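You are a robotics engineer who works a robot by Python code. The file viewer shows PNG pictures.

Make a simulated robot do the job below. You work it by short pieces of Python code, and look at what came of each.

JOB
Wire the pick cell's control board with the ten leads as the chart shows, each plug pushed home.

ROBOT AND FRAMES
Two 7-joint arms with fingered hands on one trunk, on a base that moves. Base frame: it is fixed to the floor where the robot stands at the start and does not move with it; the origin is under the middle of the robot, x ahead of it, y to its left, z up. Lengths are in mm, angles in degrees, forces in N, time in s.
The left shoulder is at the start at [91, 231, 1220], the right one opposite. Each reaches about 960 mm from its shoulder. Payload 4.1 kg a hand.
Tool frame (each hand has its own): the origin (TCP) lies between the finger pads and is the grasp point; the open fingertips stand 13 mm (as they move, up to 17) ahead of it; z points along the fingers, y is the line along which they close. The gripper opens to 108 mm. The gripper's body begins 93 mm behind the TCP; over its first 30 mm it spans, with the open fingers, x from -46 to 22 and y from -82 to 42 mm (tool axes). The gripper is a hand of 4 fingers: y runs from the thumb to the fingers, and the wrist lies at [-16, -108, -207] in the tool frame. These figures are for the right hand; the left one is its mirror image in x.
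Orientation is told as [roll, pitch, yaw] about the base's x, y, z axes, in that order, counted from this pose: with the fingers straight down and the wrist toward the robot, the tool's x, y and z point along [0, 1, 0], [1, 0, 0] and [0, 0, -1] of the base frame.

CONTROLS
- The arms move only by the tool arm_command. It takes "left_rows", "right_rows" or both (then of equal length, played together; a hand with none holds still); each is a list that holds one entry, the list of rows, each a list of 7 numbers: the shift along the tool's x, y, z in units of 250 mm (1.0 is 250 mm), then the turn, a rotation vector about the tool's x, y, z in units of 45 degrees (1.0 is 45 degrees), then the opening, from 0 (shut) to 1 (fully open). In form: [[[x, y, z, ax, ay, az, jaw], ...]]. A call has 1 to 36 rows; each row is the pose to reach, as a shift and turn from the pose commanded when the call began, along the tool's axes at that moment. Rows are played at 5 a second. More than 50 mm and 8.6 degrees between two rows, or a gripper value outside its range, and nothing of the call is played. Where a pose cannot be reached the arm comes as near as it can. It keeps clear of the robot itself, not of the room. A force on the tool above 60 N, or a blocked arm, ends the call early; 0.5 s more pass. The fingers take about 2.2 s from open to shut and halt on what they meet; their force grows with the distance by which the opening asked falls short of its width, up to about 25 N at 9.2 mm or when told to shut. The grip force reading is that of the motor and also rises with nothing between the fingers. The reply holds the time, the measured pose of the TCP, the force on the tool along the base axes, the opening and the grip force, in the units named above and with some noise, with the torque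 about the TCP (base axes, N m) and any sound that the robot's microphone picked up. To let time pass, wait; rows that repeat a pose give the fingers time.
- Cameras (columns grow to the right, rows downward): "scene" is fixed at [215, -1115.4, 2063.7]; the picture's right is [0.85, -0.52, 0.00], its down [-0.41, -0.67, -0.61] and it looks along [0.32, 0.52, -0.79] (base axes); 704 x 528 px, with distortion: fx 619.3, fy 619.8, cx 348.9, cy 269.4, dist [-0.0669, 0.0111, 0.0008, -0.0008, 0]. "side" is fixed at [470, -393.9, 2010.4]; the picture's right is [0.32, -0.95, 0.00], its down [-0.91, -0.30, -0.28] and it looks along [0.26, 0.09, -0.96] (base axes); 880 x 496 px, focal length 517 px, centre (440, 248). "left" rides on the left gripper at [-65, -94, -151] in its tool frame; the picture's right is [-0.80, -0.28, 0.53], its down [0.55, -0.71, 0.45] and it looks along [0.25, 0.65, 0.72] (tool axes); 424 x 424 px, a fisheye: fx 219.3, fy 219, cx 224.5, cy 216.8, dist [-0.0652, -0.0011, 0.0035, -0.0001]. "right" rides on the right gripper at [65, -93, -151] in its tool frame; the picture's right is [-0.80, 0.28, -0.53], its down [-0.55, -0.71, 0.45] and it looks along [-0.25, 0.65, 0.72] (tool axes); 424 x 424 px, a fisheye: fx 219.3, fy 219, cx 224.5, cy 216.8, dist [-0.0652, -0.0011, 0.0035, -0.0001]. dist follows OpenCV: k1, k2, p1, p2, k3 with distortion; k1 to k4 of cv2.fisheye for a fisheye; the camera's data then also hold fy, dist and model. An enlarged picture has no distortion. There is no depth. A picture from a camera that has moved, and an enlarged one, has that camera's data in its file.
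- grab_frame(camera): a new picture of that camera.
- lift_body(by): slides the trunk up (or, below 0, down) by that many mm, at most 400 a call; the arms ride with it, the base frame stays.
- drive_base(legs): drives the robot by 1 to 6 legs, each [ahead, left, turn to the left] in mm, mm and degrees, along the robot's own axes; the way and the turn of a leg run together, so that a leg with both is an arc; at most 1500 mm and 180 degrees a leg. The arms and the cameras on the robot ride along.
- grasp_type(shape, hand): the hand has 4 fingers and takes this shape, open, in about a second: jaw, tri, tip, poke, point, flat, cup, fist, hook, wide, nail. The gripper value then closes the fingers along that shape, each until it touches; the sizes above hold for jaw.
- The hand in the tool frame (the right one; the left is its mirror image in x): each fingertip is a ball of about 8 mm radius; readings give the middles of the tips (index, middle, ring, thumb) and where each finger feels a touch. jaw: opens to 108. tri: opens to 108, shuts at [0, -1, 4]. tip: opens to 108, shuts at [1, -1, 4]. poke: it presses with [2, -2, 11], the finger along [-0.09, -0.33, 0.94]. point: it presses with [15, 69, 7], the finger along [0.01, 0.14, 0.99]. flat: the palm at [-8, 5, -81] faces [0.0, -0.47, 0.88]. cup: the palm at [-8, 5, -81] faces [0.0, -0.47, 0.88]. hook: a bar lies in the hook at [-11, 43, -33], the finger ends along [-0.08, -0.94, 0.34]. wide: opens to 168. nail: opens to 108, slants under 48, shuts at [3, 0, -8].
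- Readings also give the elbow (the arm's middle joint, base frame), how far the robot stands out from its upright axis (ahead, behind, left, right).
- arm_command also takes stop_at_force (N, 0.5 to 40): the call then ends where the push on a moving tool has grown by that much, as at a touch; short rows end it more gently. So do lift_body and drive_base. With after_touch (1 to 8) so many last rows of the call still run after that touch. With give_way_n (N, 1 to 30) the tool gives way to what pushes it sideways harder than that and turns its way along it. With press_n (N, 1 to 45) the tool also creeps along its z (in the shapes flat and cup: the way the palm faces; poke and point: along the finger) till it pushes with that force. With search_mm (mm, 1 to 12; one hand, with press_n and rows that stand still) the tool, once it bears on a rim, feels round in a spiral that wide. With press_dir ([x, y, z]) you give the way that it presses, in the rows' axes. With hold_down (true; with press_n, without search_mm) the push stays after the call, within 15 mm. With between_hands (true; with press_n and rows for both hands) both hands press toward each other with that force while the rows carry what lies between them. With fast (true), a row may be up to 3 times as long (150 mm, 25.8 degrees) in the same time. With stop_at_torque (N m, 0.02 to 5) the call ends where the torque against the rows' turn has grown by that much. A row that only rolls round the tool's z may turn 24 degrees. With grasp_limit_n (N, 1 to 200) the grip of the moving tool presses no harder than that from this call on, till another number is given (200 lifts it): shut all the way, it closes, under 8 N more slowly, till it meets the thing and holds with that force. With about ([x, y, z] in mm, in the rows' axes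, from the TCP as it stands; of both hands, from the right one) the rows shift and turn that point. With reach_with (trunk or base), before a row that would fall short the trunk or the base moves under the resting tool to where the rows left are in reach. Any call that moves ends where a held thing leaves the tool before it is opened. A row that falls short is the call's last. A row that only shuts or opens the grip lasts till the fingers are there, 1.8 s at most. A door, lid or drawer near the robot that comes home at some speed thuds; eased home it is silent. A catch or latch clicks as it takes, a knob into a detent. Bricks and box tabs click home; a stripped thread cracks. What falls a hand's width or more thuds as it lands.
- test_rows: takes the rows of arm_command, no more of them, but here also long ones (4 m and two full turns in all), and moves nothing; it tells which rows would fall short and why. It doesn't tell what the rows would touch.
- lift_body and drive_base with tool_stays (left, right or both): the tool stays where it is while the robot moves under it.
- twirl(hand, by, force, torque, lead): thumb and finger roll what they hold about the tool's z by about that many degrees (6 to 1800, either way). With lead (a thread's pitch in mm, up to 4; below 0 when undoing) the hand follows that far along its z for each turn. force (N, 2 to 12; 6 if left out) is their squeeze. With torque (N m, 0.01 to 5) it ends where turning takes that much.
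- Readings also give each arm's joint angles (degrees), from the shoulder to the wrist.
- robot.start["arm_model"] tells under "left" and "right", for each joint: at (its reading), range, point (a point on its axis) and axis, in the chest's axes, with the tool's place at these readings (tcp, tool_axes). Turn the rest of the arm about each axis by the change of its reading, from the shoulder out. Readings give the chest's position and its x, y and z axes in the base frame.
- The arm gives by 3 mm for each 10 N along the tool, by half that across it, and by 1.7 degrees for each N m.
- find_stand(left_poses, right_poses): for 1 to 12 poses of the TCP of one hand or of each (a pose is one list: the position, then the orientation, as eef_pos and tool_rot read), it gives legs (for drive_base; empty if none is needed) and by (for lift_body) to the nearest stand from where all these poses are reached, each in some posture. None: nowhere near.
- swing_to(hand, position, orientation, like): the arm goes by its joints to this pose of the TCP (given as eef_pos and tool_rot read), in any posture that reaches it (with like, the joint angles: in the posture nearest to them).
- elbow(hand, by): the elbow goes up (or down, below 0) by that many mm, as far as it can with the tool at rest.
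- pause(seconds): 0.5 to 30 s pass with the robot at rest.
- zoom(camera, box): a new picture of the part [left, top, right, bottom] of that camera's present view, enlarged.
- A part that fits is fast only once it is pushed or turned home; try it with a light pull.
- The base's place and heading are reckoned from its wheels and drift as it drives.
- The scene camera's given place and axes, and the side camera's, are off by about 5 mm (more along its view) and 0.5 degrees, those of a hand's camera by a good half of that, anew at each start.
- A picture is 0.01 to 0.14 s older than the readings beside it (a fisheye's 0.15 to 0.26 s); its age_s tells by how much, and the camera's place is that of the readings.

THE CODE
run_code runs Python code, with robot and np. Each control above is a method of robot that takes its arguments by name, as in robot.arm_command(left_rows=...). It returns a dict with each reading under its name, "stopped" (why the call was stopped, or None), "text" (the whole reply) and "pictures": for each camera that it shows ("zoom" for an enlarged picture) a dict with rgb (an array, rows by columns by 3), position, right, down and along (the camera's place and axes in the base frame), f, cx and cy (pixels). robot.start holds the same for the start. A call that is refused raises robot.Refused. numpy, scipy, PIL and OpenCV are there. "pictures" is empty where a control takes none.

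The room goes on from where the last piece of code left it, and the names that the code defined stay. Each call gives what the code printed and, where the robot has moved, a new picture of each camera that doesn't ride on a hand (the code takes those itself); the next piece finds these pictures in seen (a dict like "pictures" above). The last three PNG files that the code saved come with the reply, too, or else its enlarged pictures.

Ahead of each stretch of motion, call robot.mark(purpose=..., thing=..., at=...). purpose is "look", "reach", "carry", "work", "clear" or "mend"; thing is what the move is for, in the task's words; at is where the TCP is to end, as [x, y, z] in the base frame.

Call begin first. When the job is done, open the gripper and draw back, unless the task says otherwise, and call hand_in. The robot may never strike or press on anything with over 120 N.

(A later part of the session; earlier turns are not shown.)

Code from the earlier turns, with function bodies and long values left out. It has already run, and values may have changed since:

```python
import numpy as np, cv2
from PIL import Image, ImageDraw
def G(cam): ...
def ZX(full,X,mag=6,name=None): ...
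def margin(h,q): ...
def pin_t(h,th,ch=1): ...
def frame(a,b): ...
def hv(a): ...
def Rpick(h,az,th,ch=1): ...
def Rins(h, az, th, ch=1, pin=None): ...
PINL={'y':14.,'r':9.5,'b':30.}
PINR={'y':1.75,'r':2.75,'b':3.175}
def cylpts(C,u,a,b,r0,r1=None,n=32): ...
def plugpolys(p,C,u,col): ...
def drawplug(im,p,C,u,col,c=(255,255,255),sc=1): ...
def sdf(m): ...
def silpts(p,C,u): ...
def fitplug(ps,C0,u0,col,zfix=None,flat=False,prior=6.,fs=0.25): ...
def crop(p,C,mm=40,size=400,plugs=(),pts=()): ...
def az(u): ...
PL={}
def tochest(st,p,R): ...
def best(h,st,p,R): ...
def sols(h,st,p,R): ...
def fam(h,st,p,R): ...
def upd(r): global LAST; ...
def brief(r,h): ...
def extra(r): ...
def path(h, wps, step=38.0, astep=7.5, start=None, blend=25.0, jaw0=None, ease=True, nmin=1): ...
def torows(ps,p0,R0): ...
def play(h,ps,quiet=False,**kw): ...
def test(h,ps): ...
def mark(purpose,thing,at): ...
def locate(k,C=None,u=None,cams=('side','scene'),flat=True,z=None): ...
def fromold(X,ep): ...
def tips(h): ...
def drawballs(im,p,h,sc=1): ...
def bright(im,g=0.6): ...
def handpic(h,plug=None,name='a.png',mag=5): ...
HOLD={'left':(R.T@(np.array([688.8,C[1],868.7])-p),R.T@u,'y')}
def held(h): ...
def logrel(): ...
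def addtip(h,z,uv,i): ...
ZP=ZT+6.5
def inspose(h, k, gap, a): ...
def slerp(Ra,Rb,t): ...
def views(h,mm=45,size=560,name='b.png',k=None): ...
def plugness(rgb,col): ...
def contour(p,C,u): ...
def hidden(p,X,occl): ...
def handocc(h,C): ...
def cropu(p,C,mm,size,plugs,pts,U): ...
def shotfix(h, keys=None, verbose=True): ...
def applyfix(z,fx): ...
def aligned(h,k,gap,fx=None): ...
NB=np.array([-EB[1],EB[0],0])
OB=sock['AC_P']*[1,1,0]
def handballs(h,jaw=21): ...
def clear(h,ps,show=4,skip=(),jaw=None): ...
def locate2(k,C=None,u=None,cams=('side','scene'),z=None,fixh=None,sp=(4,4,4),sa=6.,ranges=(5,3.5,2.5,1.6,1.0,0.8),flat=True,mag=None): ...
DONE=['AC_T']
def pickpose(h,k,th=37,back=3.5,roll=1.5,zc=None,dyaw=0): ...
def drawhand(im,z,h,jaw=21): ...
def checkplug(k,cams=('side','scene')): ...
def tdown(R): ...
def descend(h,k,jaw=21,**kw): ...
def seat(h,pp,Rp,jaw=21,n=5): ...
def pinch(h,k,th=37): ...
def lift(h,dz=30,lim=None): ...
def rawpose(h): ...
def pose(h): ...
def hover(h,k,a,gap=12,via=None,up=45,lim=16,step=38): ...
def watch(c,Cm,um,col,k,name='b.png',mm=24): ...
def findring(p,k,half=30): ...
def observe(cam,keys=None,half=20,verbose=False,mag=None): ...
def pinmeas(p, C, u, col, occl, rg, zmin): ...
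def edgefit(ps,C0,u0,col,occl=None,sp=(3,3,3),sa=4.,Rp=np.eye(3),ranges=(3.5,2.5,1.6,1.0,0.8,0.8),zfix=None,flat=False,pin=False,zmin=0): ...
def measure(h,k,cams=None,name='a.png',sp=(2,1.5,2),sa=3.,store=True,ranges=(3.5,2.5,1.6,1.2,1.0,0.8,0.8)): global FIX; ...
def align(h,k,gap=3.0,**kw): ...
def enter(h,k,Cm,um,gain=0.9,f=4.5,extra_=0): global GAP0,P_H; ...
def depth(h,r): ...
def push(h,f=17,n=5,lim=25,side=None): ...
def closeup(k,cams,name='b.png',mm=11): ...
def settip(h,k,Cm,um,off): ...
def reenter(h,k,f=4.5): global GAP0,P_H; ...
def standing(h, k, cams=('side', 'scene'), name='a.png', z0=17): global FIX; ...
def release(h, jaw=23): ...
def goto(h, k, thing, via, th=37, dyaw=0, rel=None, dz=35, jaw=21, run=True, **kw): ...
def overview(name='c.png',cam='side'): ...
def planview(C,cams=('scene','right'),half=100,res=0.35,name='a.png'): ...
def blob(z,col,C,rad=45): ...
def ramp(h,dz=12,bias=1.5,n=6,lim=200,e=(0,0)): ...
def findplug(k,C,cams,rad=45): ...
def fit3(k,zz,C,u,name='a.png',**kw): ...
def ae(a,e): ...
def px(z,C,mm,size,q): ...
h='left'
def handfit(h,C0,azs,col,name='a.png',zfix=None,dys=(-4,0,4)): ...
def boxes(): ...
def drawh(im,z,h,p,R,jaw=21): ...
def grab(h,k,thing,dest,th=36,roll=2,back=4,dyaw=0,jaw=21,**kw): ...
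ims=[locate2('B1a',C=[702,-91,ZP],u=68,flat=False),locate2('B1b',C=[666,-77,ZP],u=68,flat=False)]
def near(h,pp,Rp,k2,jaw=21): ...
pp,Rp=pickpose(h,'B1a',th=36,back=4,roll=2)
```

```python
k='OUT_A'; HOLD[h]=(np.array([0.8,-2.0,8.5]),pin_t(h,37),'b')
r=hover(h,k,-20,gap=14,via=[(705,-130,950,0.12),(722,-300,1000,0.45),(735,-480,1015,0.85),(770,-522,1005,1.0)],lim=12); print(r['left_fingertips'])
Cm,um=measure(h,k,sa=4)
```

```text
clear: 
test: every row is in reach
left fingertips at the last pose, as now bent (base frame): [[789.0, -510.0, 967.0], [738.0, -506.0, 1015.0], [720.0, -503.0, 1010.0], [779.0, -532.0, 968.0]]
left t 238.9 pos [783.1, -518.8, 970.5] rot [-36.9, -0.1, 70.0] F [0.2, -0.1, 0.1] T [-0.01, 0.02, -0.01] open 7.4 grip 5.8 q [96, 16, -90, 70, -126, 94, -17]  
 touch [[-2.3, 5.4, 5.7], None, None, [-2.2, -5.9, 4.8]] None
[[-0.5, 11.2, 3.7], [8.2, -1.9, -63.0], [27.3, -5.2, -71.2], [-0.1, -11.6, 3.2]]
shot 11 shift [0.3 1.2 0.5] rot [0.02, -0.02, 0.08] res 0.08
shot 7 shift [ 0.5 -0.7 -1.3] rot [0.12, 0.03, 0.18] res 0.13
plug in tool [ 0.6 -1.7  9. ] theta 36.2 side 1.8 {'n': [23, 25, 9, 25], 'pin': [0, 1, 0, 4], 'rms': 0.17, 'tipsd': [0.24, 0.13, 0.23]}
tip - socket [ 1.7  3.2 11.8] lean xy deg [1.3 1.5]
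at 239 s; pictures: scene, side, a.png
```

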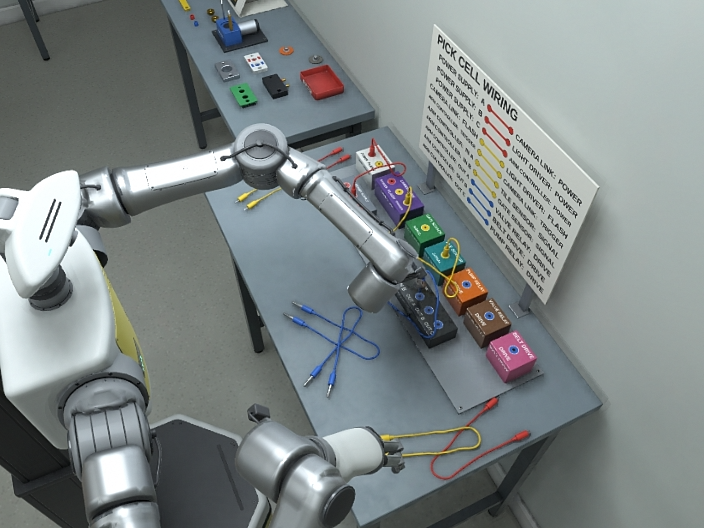

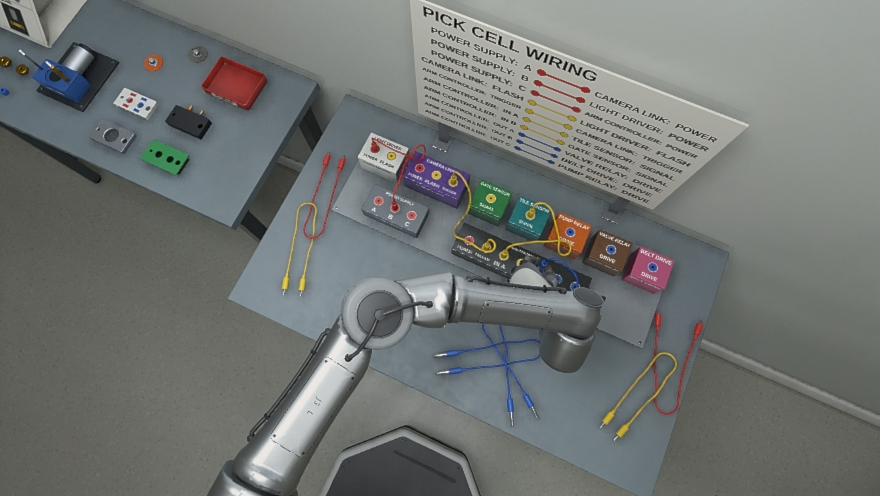

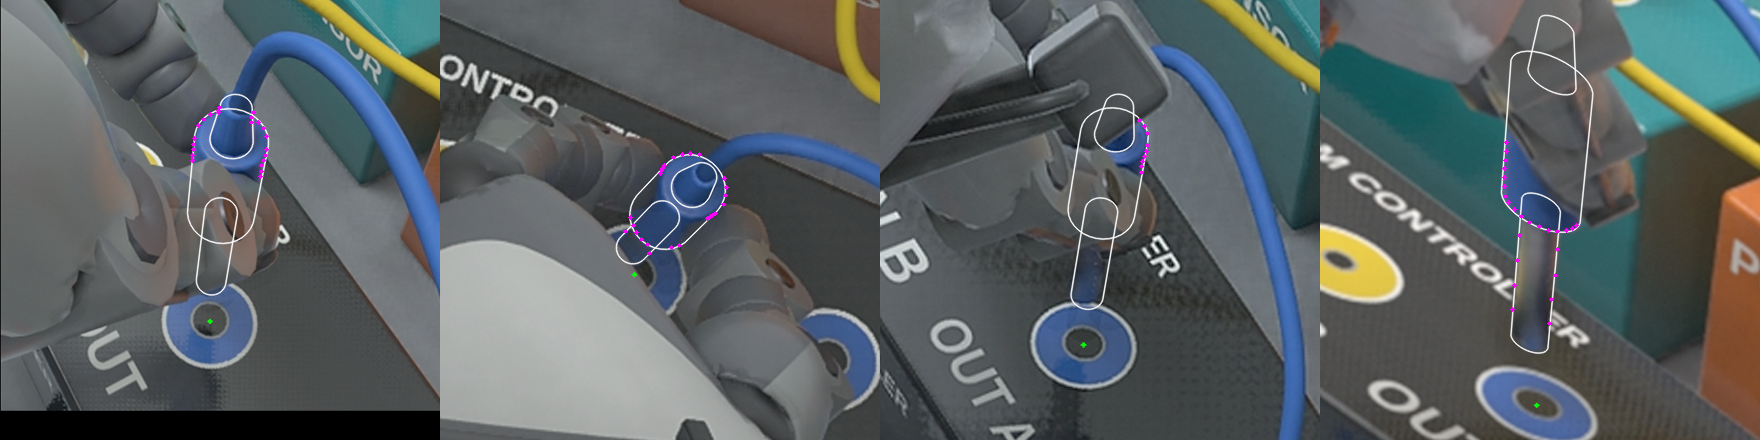

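```python
C=np.array([740,-500,875.]); ims=[]
for c in ('scene','right','left'):
    z=ZX(G(c),C,4 if c=='scene' else 3 if c=='right' else 1.5); ims.append(bright(crop(z,C,140,600),0.8))
Image.fromarray(np.hstack(ims)).save('a.png')
planview([730,-500,ZP],('scene','right'),half=120,res=0.35,name='b.png')
```

```text
at 239 s; pictures: a.png, b.png
```

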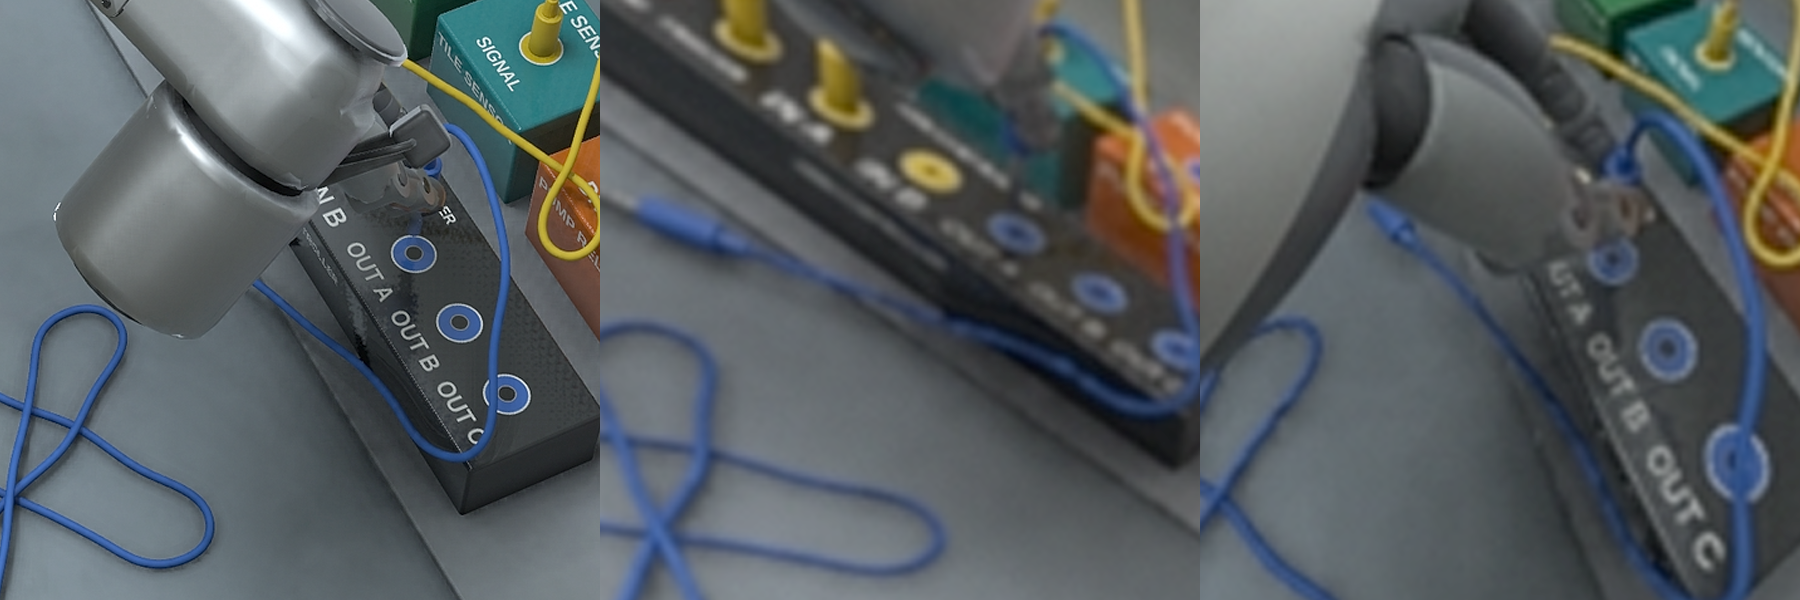

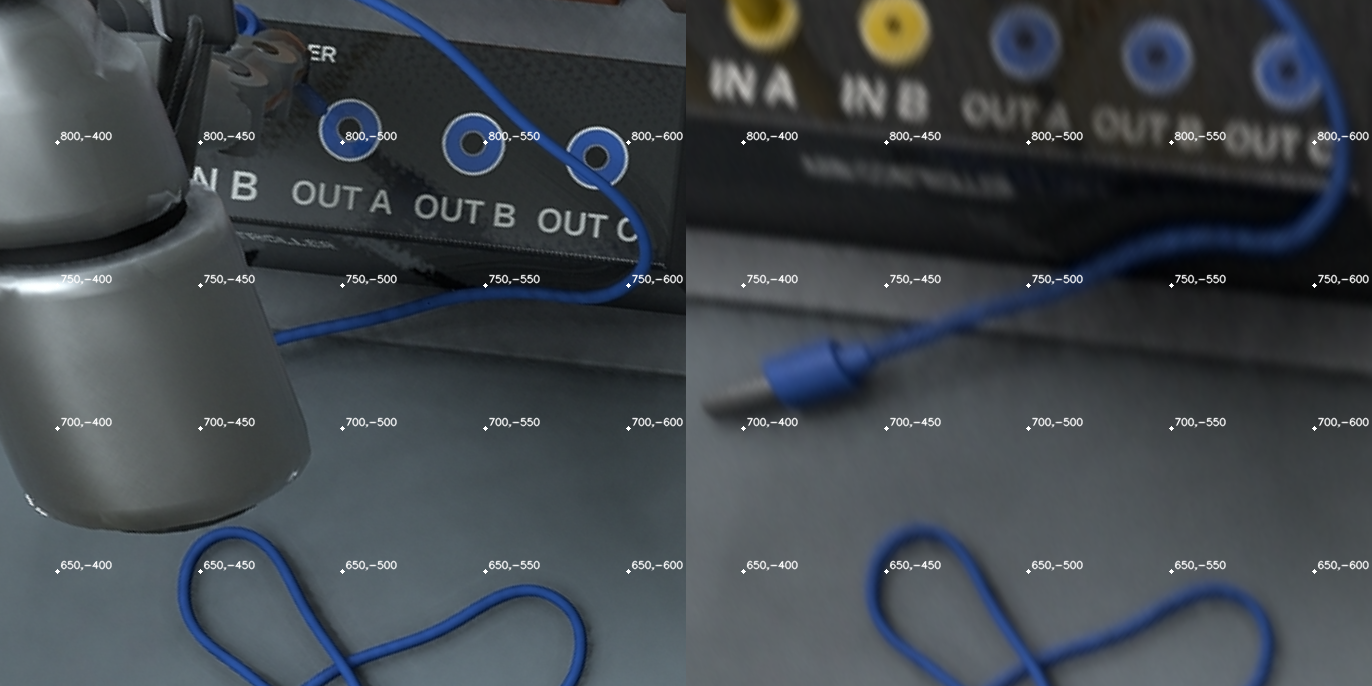

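```python
X,zz=findplug('B1b',[718,-422,ZP],('right','left'),rad=20)
fit3('B1b',zz,np.array([718,-421,ZP]),[hv(100),hv(110)],zfix=ZP+0.5)
DONE.append('OUT_A')
for th in (36,45,55):
  for dy in (0,-10,-20):
    pp,Rp=pickpose(h,'B1b',th=th,back=3,roll=2,dyaw=dy); print(th,dy,end=' '); clear(h,(pp,Rp,21),show=4,skip=('table',))
DONE.remove('OUT_A')
```

```text
blob [ 715.4 -427.9  868.2] [2.9 2.9]
B1b [ 714.9 -424.1  867.4] az 100.1 el -8.7 tip z 0.5 {'n': [31, 42], 'pin': [3, 2], 'rms': 0.19, 'tipsd': [0.2, 0.21, 0.29]}
36 0 clear: index/AC -14@0, middle/AC -5@0, palm/AC -2@0, itip/plate -0@0
36 -10 clear: index/AC -5@0, itip/plate -1@0, middle/AC 1@0, index/plate 1@0
36 -20 clear: itip/plate -1@0, index/plate 1@0, index/AC 1@0, middle/AC 6@0
45 0 clear: index/AC -10@0, middle/AC -1@0, itip/plate -0@0, index/plate 3@0
45 -10 clear: index/AC -4@0, itip/plate -1@0, middle/AC 2@0, index/plate 3@0
45 -20 clear: itip/plate -1@0, index/AC 1@0, index/plate 3@0, middle/AC 6@0
55 0 clear: index/AC -7@0, itip/plate -0@0, middle/AC 1@0, index/plate 5@0
55 -10 clear: index/AC -4@0, itip/plate -1@0, middle/AC 3@0, index/plate 5@0
55 -20 clear: itip/plate -1@0, index/AC 1@0, index/plate 5@0, middle/AC 6@0
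at 239 s; pictures: a.png
```

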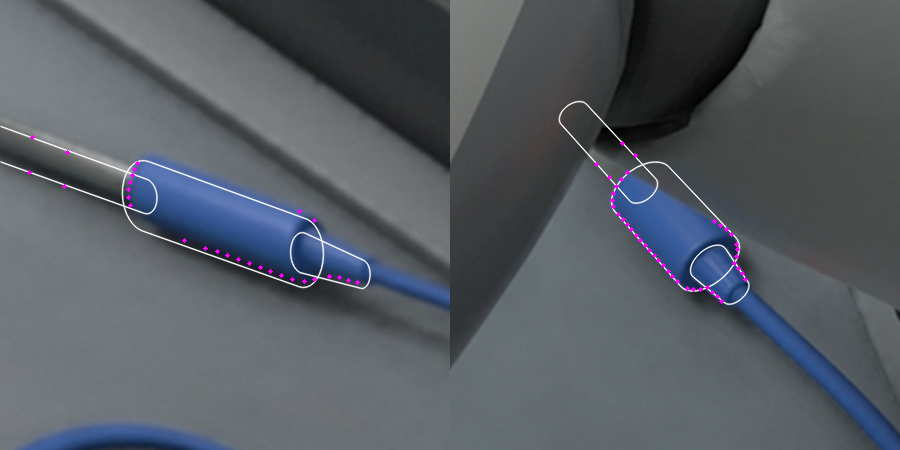

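```python
Cm,um=align(h,k); closeup(k,('scene','right','left'))
```

```text
left t 239.9 pos [780.3, -519.7, 960.5] rot [-36.2, 2.0, 70.2] F [-0.5, -0.8, 0.5] T [0.01, 0.0, 0.01] open 6.2 grip 4.9 q [95, 17, -89, 69, -125, 93, -17]  
shot 10 shift [ 0.5  0.5 -0. ] rot [0.22, -0.34, -0.07] res 0.12
shot 7 shift [ 0.4 -0.4 -1.4] rot [0.1, 0.03, 0.15] res 0.11
plug in tool [ 0.7 -1.7  8.6] theta 37.9 side 1.4 {'n': [24, 20, 20, 25], 'pin': [0, 1, 0, 4], 'rms': 0.12, 'tipsd': [0.26, 0.13, 0.21]}
tip - socket [-1.6 -0.6  3.1] lean xy deg [-1.4  0.4]
at 240 s; pictures: scene, side, a.png, b.png
```

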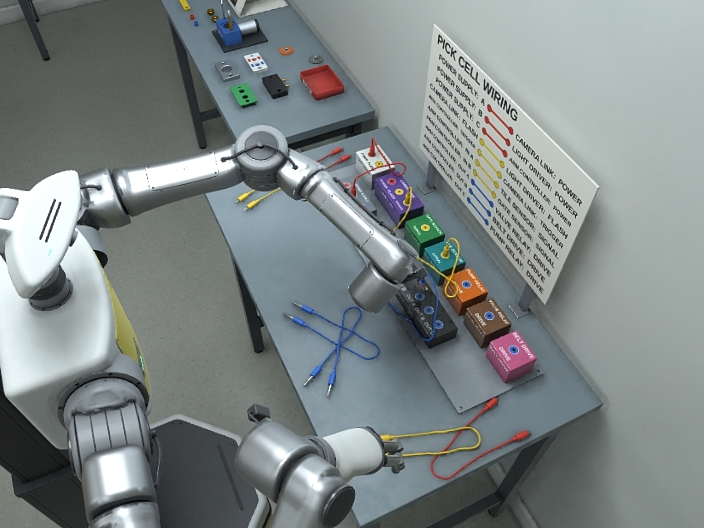

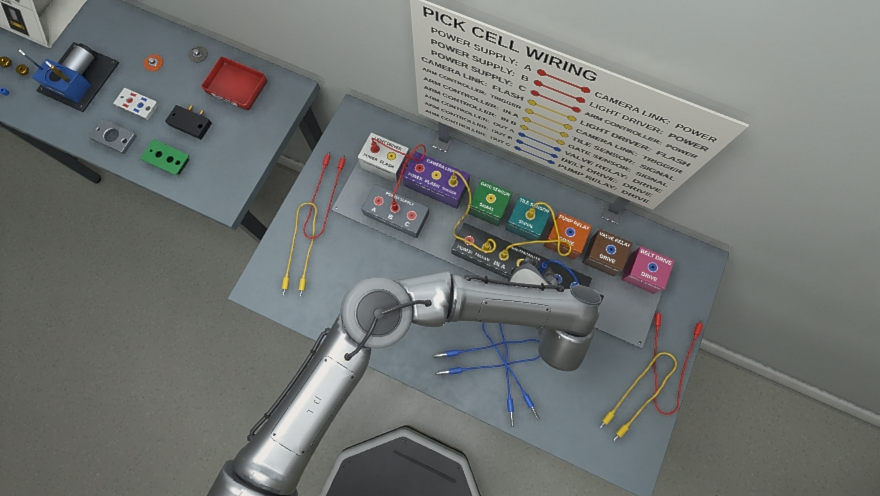

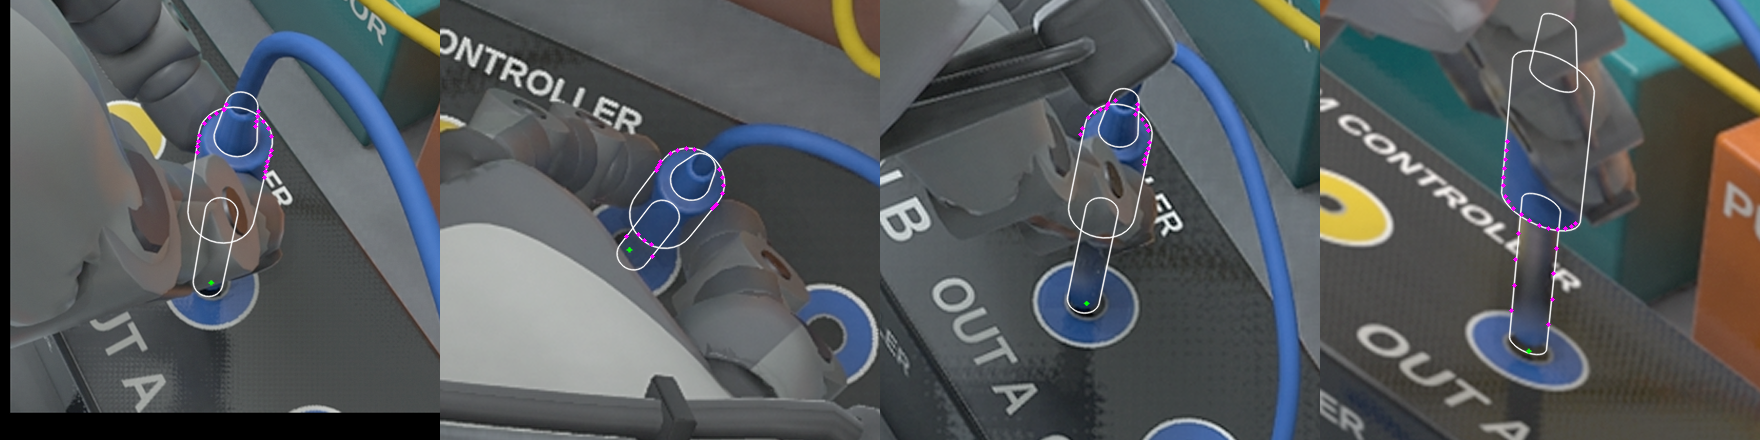

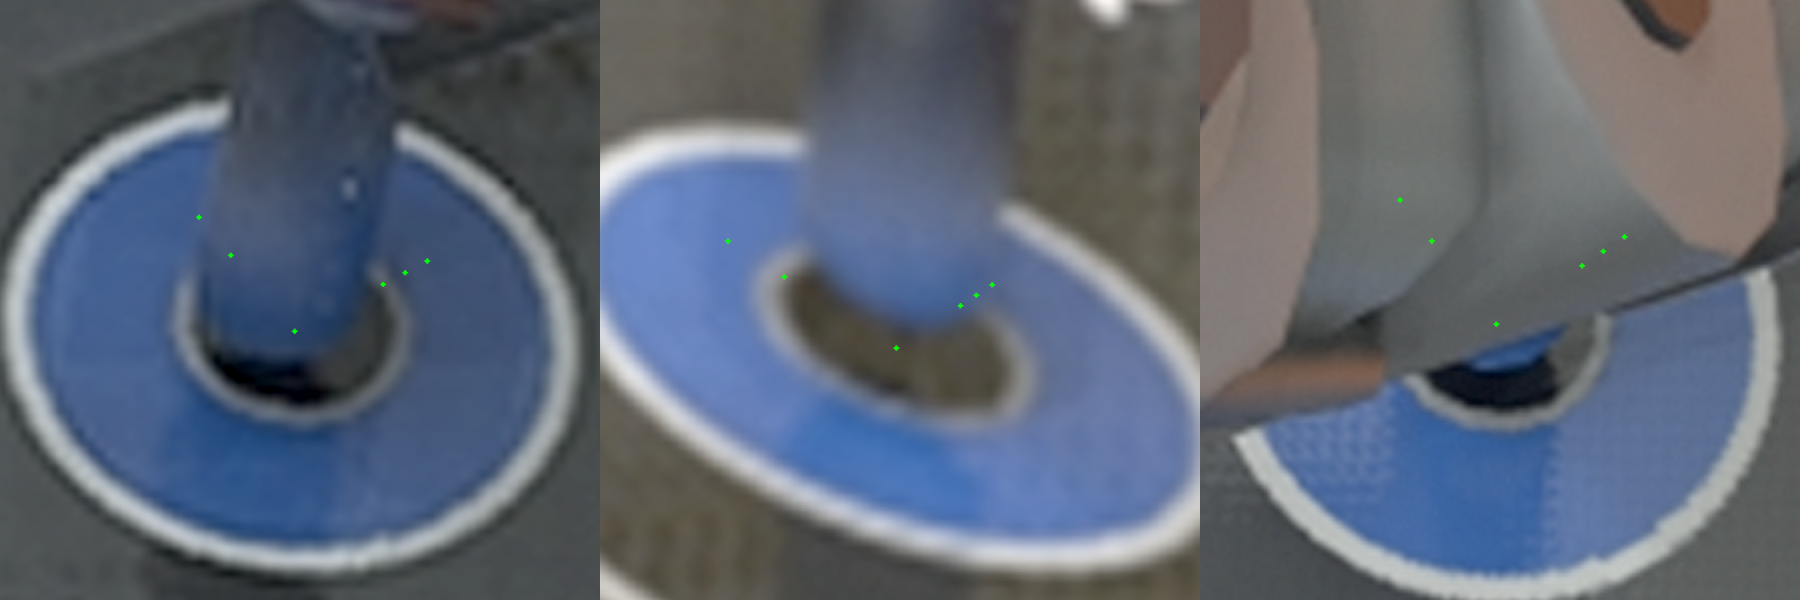

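```python
mark('work','blue plug into OUT A',pose(h)[0]-[0,0,33])
r=enter(h,k,Cm,um,gain=0.7); dp=depth(h,r); C,d=standing(h,k,z0=43-max(dp,0))
```

```text
left t 242.8 pos [782.4, -520.7, 945.6] rot [-36.3, 1.9, 70.1] F [-0.6, 0.7, -1.9] T [0.0, -0.01, -0.03] open 6.7 grip 9.1 q [94, 16, -90, 68, -126, 92, -16] STOP stopped in row 12 (left hand): the force on the tool changed by as much as was asked; the commanded pose now lies on the row's line, as far along as the tool got
 depth by arm 12.0 shift [1.8 0. ] touch [[-2.2, 6.7, 5.4], None, None, [-1.2, -5.2, 3.6]] heard None mean None
 depth by arm 12.0 shift [1.8 0. ] touch [[-2.2, 6.7, 5.4], None, None, [-1.2, -5.2, 3.6]] heard None mean None
gap under shoulder 17.7 off [ 1.1 -0.6] | plug from pinch: forward 2.0 side -1.9 up -4.8 [22, 24, 19]
at 243 s; pictures: scene, side, a.png
```

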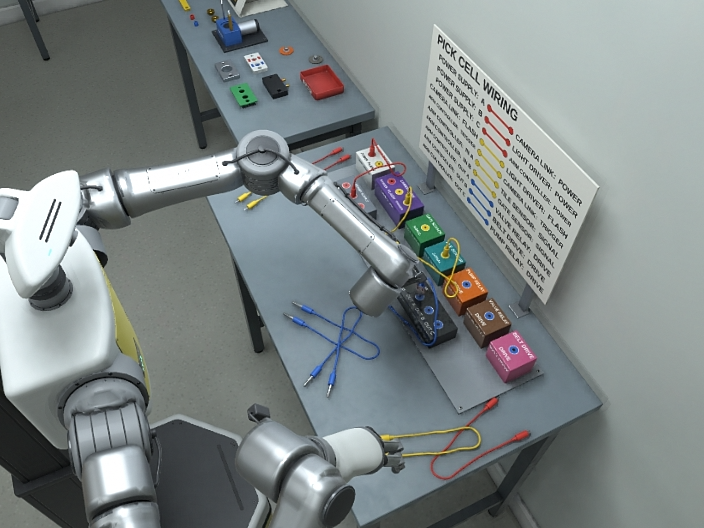

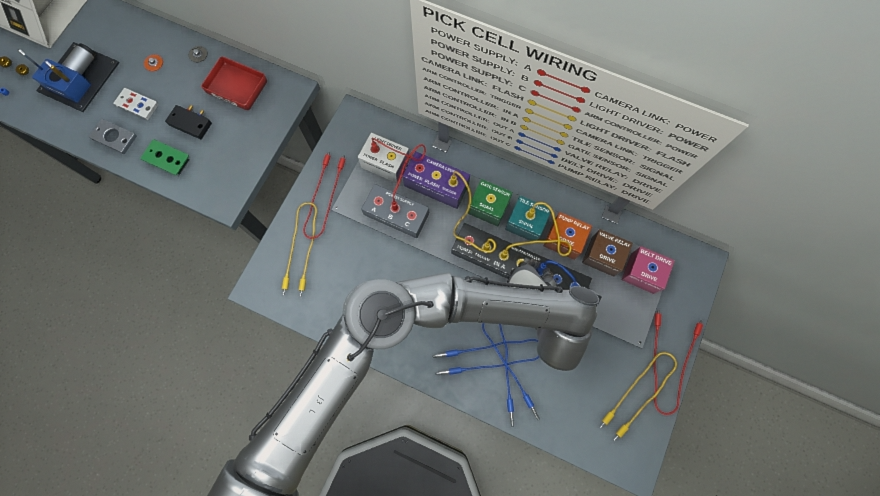

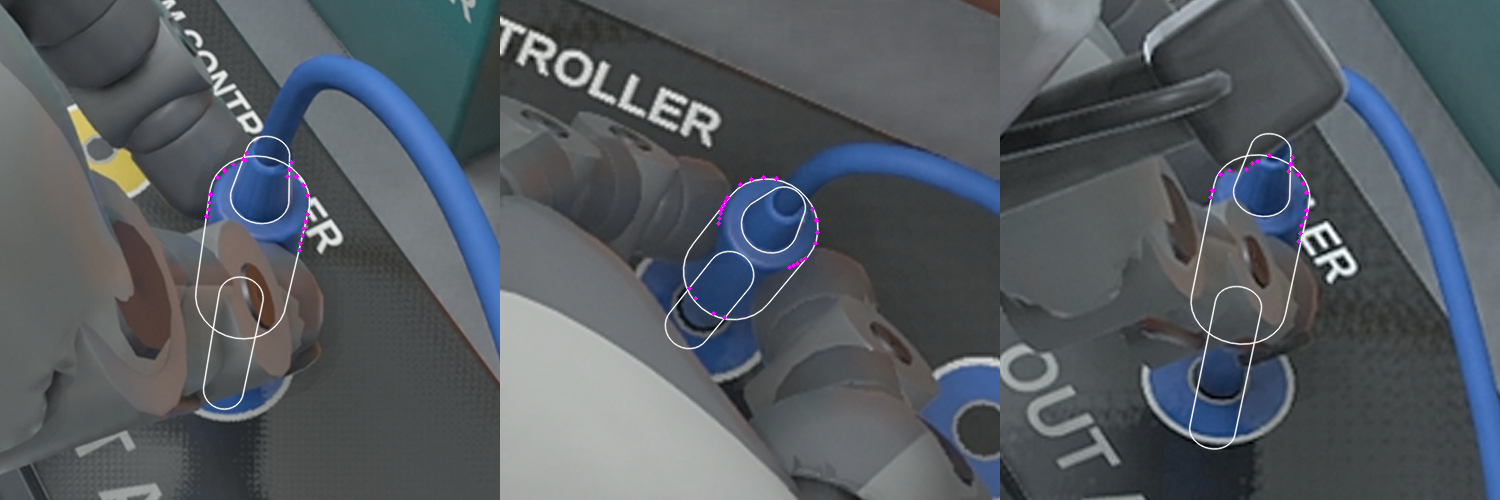

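```python
r=ramp(h,19,0.4,8); dp=depth(h,r); C,d=standing(h,k,z0=43-dp+1); print(r['left_fingertips'])
```

```text
left t 245.1 pos [781.1, -519.8, 932.4] rot [-36.6, 1.9, 70.2] F [-3.7, 0.8, 10.6] T [0.02, -0.07, 0.01] open 5.0 grip 25.4 q [93, 15, -91, 67, -127, 91, -15]  
 depth by arm 25.2 shift [1.1 0.9] touch [[-1.8, 6.4, 4.6], None, None, [-1.8, -4.9, 3.7]] heard None mean None
 depth by arm 25.2 shift [1.1 0.9] touch [[-1.8, 6.4, 4.6], None, None, [-1.8, -4.9, 3.7]] heard None mean None
gap under shoulder 6.3 off [0.6 0. ] | plug from pinch: forward 3.3 side -1.9 up -3.3 [22, 21, 17]
[[-0.1, 10.1, 3.5], [9.4, -2.4, -64.1], [27.4, -5.2, -70.9], [-0.6, -9.3, 3.2]]
at 245 s; pictures: scene, side, a.png
```

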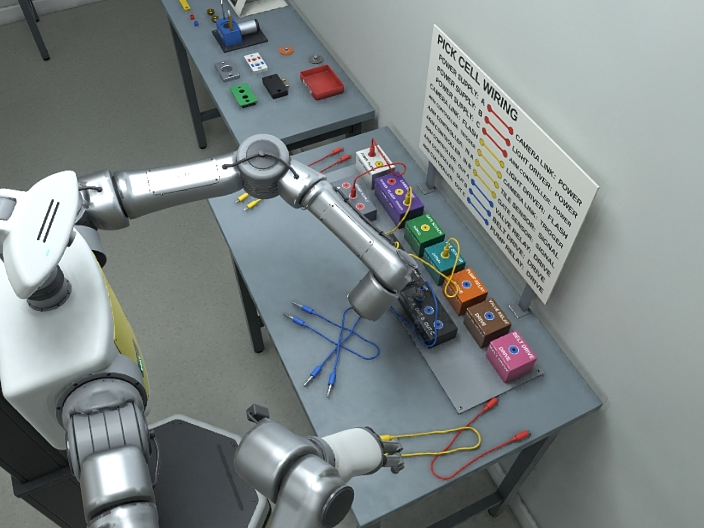

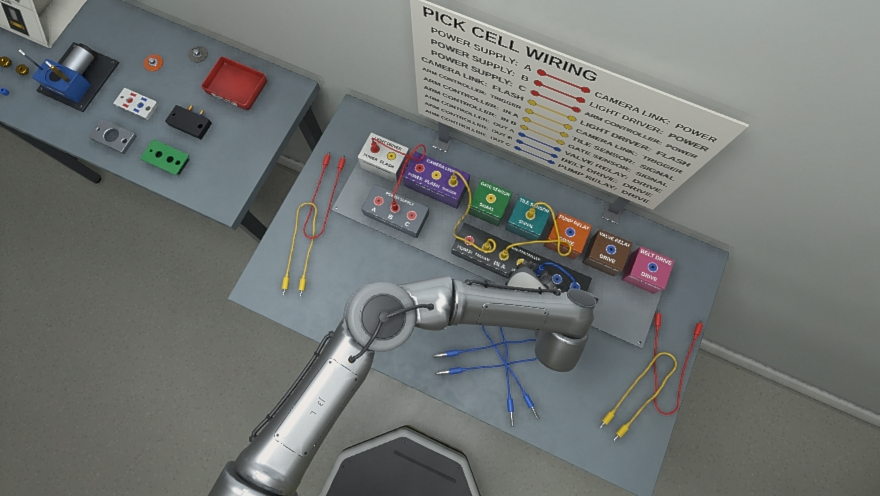

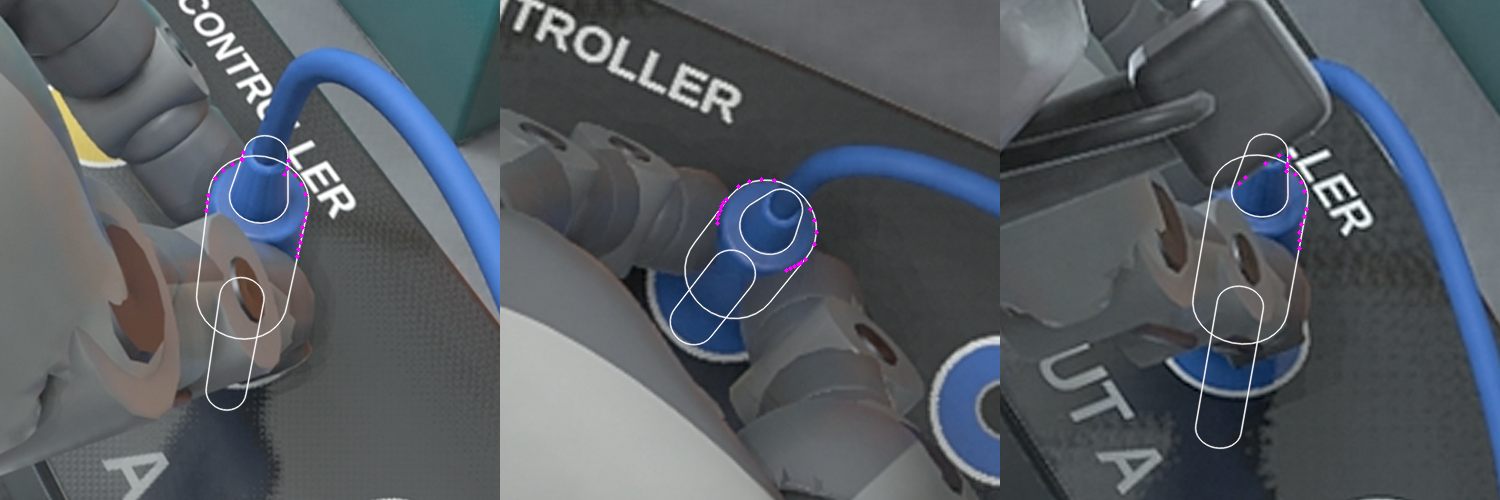

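```python
r=ramp(h,11,1.6,6); C,d=standing(h,k,z0=13.5); print(r['left_fingertips'])
```

```text
left t 247.0 pos [781.8, -520.7, 925.7] rot [-36.7, 1.8, 70.2] F [-6.3, 1.0, 20.7] T [0.04, -0.07, 0.02] open 5.3 grip 25.2 q [93, 15, -91, 67, -127, 90, -15]  
 depth by arm 31.7 shift [0.7 0.1] touch [[-1.7, 7.1, 4.9], None, None, [-2.6, -4.6, 3.6]] heard snap mean None
gap under shoulder 0.4 off [ 0.7 -0.1] | plug from pinch: forward 3.1 side -2.0 up -2.5 [24, 22, 14]
[[-0.1, 10.1, 3.5], [9.4, -2.4, -64.1], [27.4, -5.2, -70.9], [-0.6, -9.3, 3.2]]
at 247 s; pictures: scene, side, a.png
```

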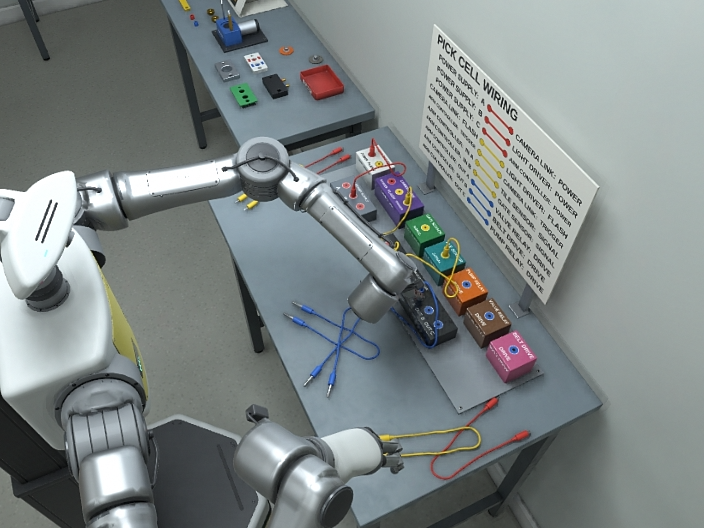

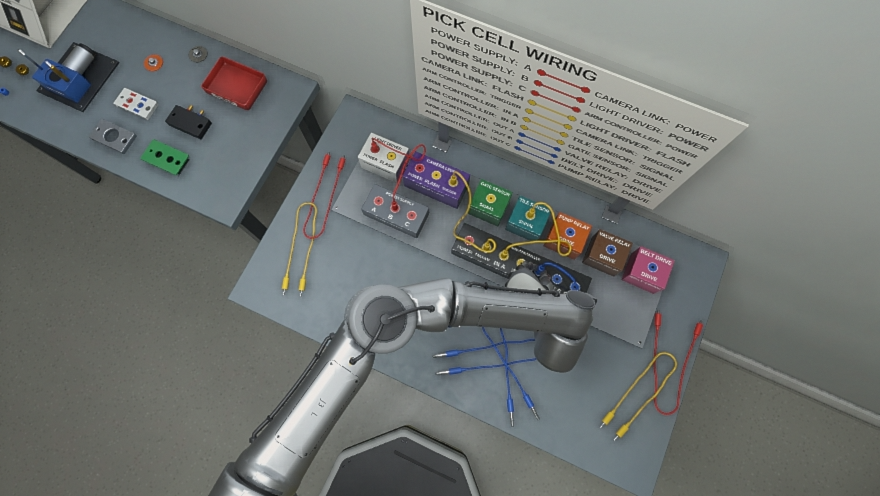

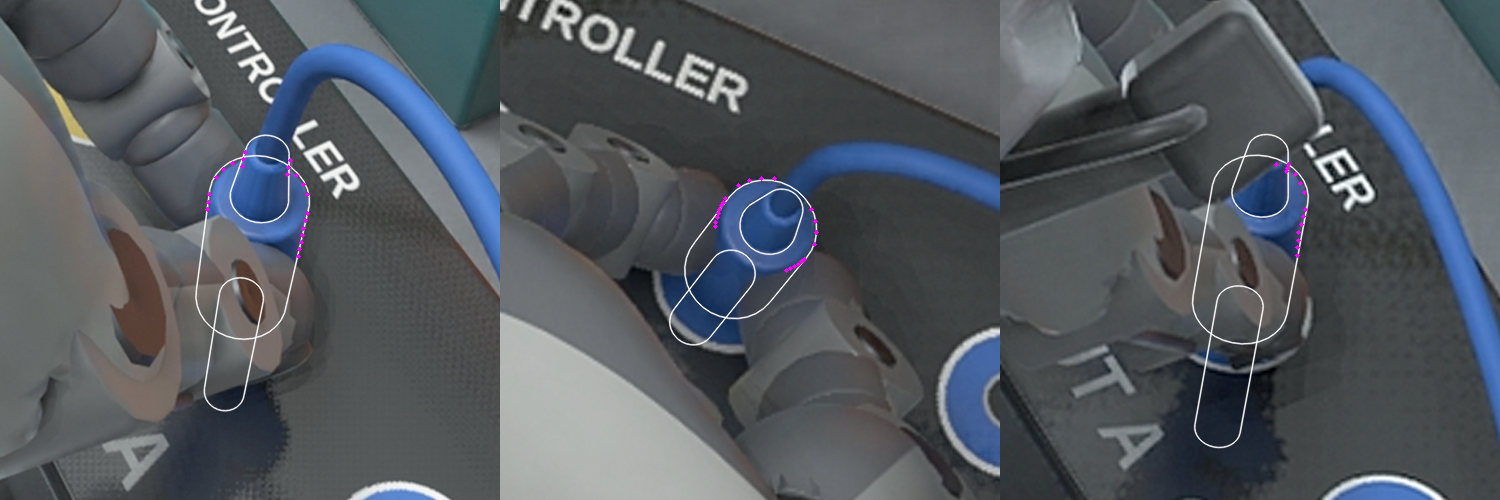

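```python
DONE.append('OUT_A')
planview([720,-480,ZP],('left','right'),half=110,res=0.35,name='b.png')
X,zz=findplug('B1b',[715,-424,ZP],('right','left'),rad=25)
fit3('B1b',zz,np.array([715,-424,ZP]),[hv(100),hv(110)],zfix=ZP+0.5)
```

```text
code75:6: RuntimeWarning: invalid value encountered in divide
  w=np.clip(d-0.75*d.max(),0,None); return np.array([(w*xx).sum(),(w*yy).sum()])/w.sum()+0.5
blob [nan nan nan] [nan nan]
B1b [ 714.4 -424.2  867.4] az 102.7 el -3.6 tip z 4.3 {'n': [22, 0], 'pin': [2, 0], 'rms': 0.33, 'tipsd': [8.35, 4.09, 7.4]}
at 247 s; pictures: b.png, a.png
```

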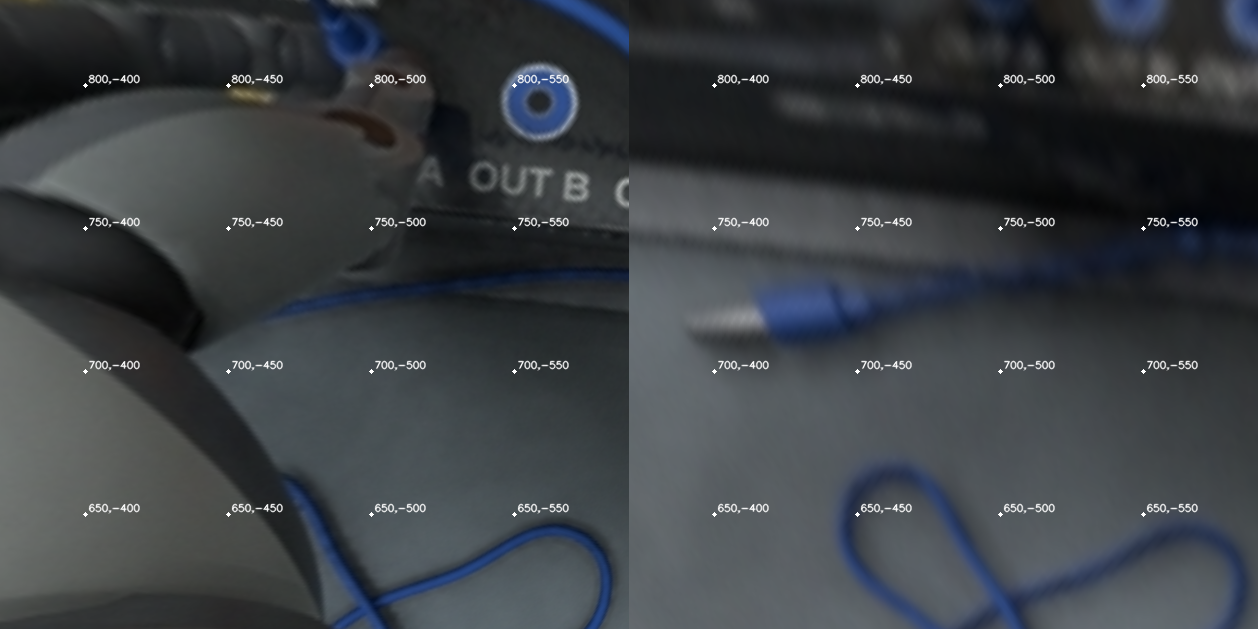

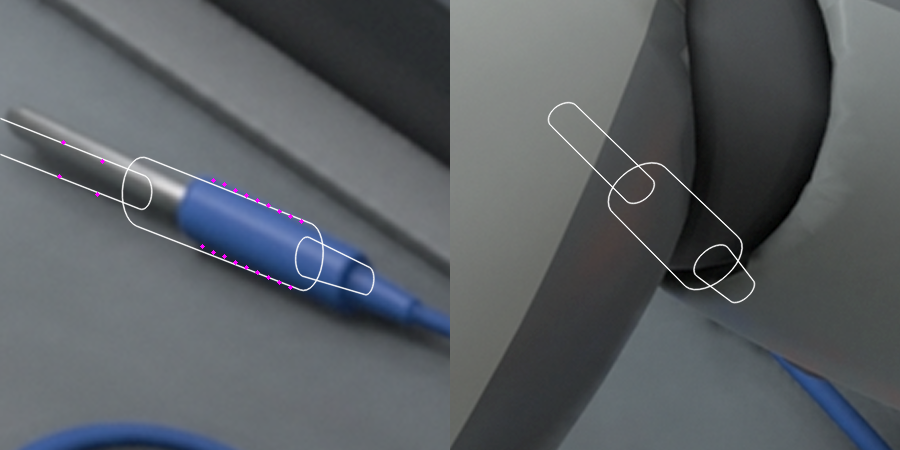

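```python
fit3('B1b',zz[:1],np.array([716,-435,ZP]),[hv(92),hv(98)],zfix=ZP+0.5,flat=True)
C,u=PL['B1b']; print('n',(C-OB)@NB)
for th in (32,38,45):
  for dy in (-10,-16,-22):
   for roll in (2,5):
    pp,Rp=pickpose(h,'B1b',th=th,back=3,roll=roll,dyaw=dy); pp=pp-NB*2; print(th,dy,roll,end=' '); clear(h,(pp,Rp,19),show=4,skip=('table',))
```

```text
B1b [ 715.3 -432.6  867.4] az 104.9 el -0.0 tip z 7.0 {'n': [40], 'pin': [3], 'rms': 0.4, 'tipsd': [0.34, 0.2, 0.18]}
n -78.9382938758253
32 -10 2 clear: index/AC -10@0, palm/AC -7@0, middle/AC -3@0, index/plate -0@0
32 -10 5 clear: index/AC -8@0, palm/AC -4@0, middle/AC -1@0, itip/plate 1@0
32 -16 2 clear: index/AC -3@0, index/plate -0@0, palm/AC -0@0, itip/plate 0@0
32 -16 5 clear: index/AC -2@0, itip/plate 1@0, index/plate 1@0, palm/AC 2@0
32 -22 2 clear: index/plate -0@0, itip/plate 0@0, index/AC 0@0, middle/AC 5@0
32 -22 5 clear: itip/plate 1@0, index/plate 1@0, index/AC 1@0, middle/AC 7@0
38 -10 2 clear: index/AC -8@0, middle/AC -1@0, itip/plate 1@0, index/plate 1@0
38 -10 5 clear: index/AC -6@0, itip/plate 1@0, middle/AC 2@0, index/plate 2@0
38 -16 2 clear: index/AC -3@0, itip/plate 0@0, index/plate 1@0, middle/AC 2@0
38 -16 5 clear: index/AC -2@0, itip/plate 1@0, index/plate 2@0, middle/AC 4@0
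38 -22 2 clear: itip/plate 0@0, index/AC 1@0, index/plate 1@0, middle/AC 5@0
38 -22 5 clear: itip/plate 1@0, index/AC 2@0, index/plate 3@0, middle/AC 7@0
45 -10 2 clear: index/AC -6@0, itip/plate 1@0, middle/AC 1@0, index/plate 3@0
45 -10 5 clear: index/AC -4@0, itip/plate 1@0, middle/AC 3@0, index/plate 4@0
45 -16 2 clear: index/AC -3@0, itip/plate 0@0, index/plate 3@0, middle/AC 3@0
45 -16 5 clear: index/AC -1@0, itip/plate 1@0, index/plate 4@0, middle/AC 5@0
45 -22 2 clear: itip/plate 0@0, index/AC 1@0, index/plate 3@0, middle/AC 5@0
45 -22 5 clear: itip/plate 1@0, index/AC 2@0, index/plate 4@0, middle/AC 7@0
at 247 s; pictures: a.png
```

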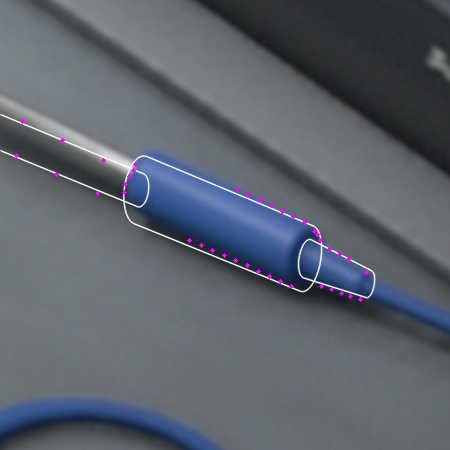

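```python
PL['B1b']=(np.array([713.5,-433,ZP]),hv(80))
r=goto(h,'B1b','blue OUT A lead, second plug',via=[(735,-490,995,0.35)],th=40,roll=4,back=3,rel='blue plug in OUT A',dz=30)
X,zz=findplug('B1b',[715,-433,ZP],('left','right'),rad=25)
for c in('side','scene'): zz.append(ZX(G(c),[715,-433,ZP],6))
fit3('B1b',zz,np.array([715,-433,ZP+0.5]),[ae(92,-4),ae(100,-4)])
```

```text
pick clear: itip/plate 1@0, index/plate 3@0, index/AC 4@0, index/table 9@0
way clear: index/AC 10@16, itip/AC 21@16, middle/AC 24@16, ttip/plugOUT_A 25@0
test: every row is in reach
left fingertips at the last pose, as now bent (base frame): [[726.0, -440.0, 859.0], [703.0, -482.0, 910.0], [700.0, -475.0, 928.0], [706.0, -437.0, 859.0]]
left t 252.7 pos [714.3, -439.7, 901.7] rot [50.2, -3.8, -9.7] F [0.5, 0.2, -0.4] T [0.03, 0.0, 0.0] open 21.0 grip 0.0 q [102, 9, -112, 73, -119, 91, -109]  
no sockets seen
blob [nan nan nan] [nan nan]
B1b [ 715.2 -433.6  868.2] az 100.0 el -1.7 tip z 6.5 {'n': [62, 0, 52, 2], 'pin': [4, 0, 5, 1], 'rms': 0.45, 'tipsd': [0.18, 0.13, 0.18]}
at 253 s; pictures: scene, side, a.png
```

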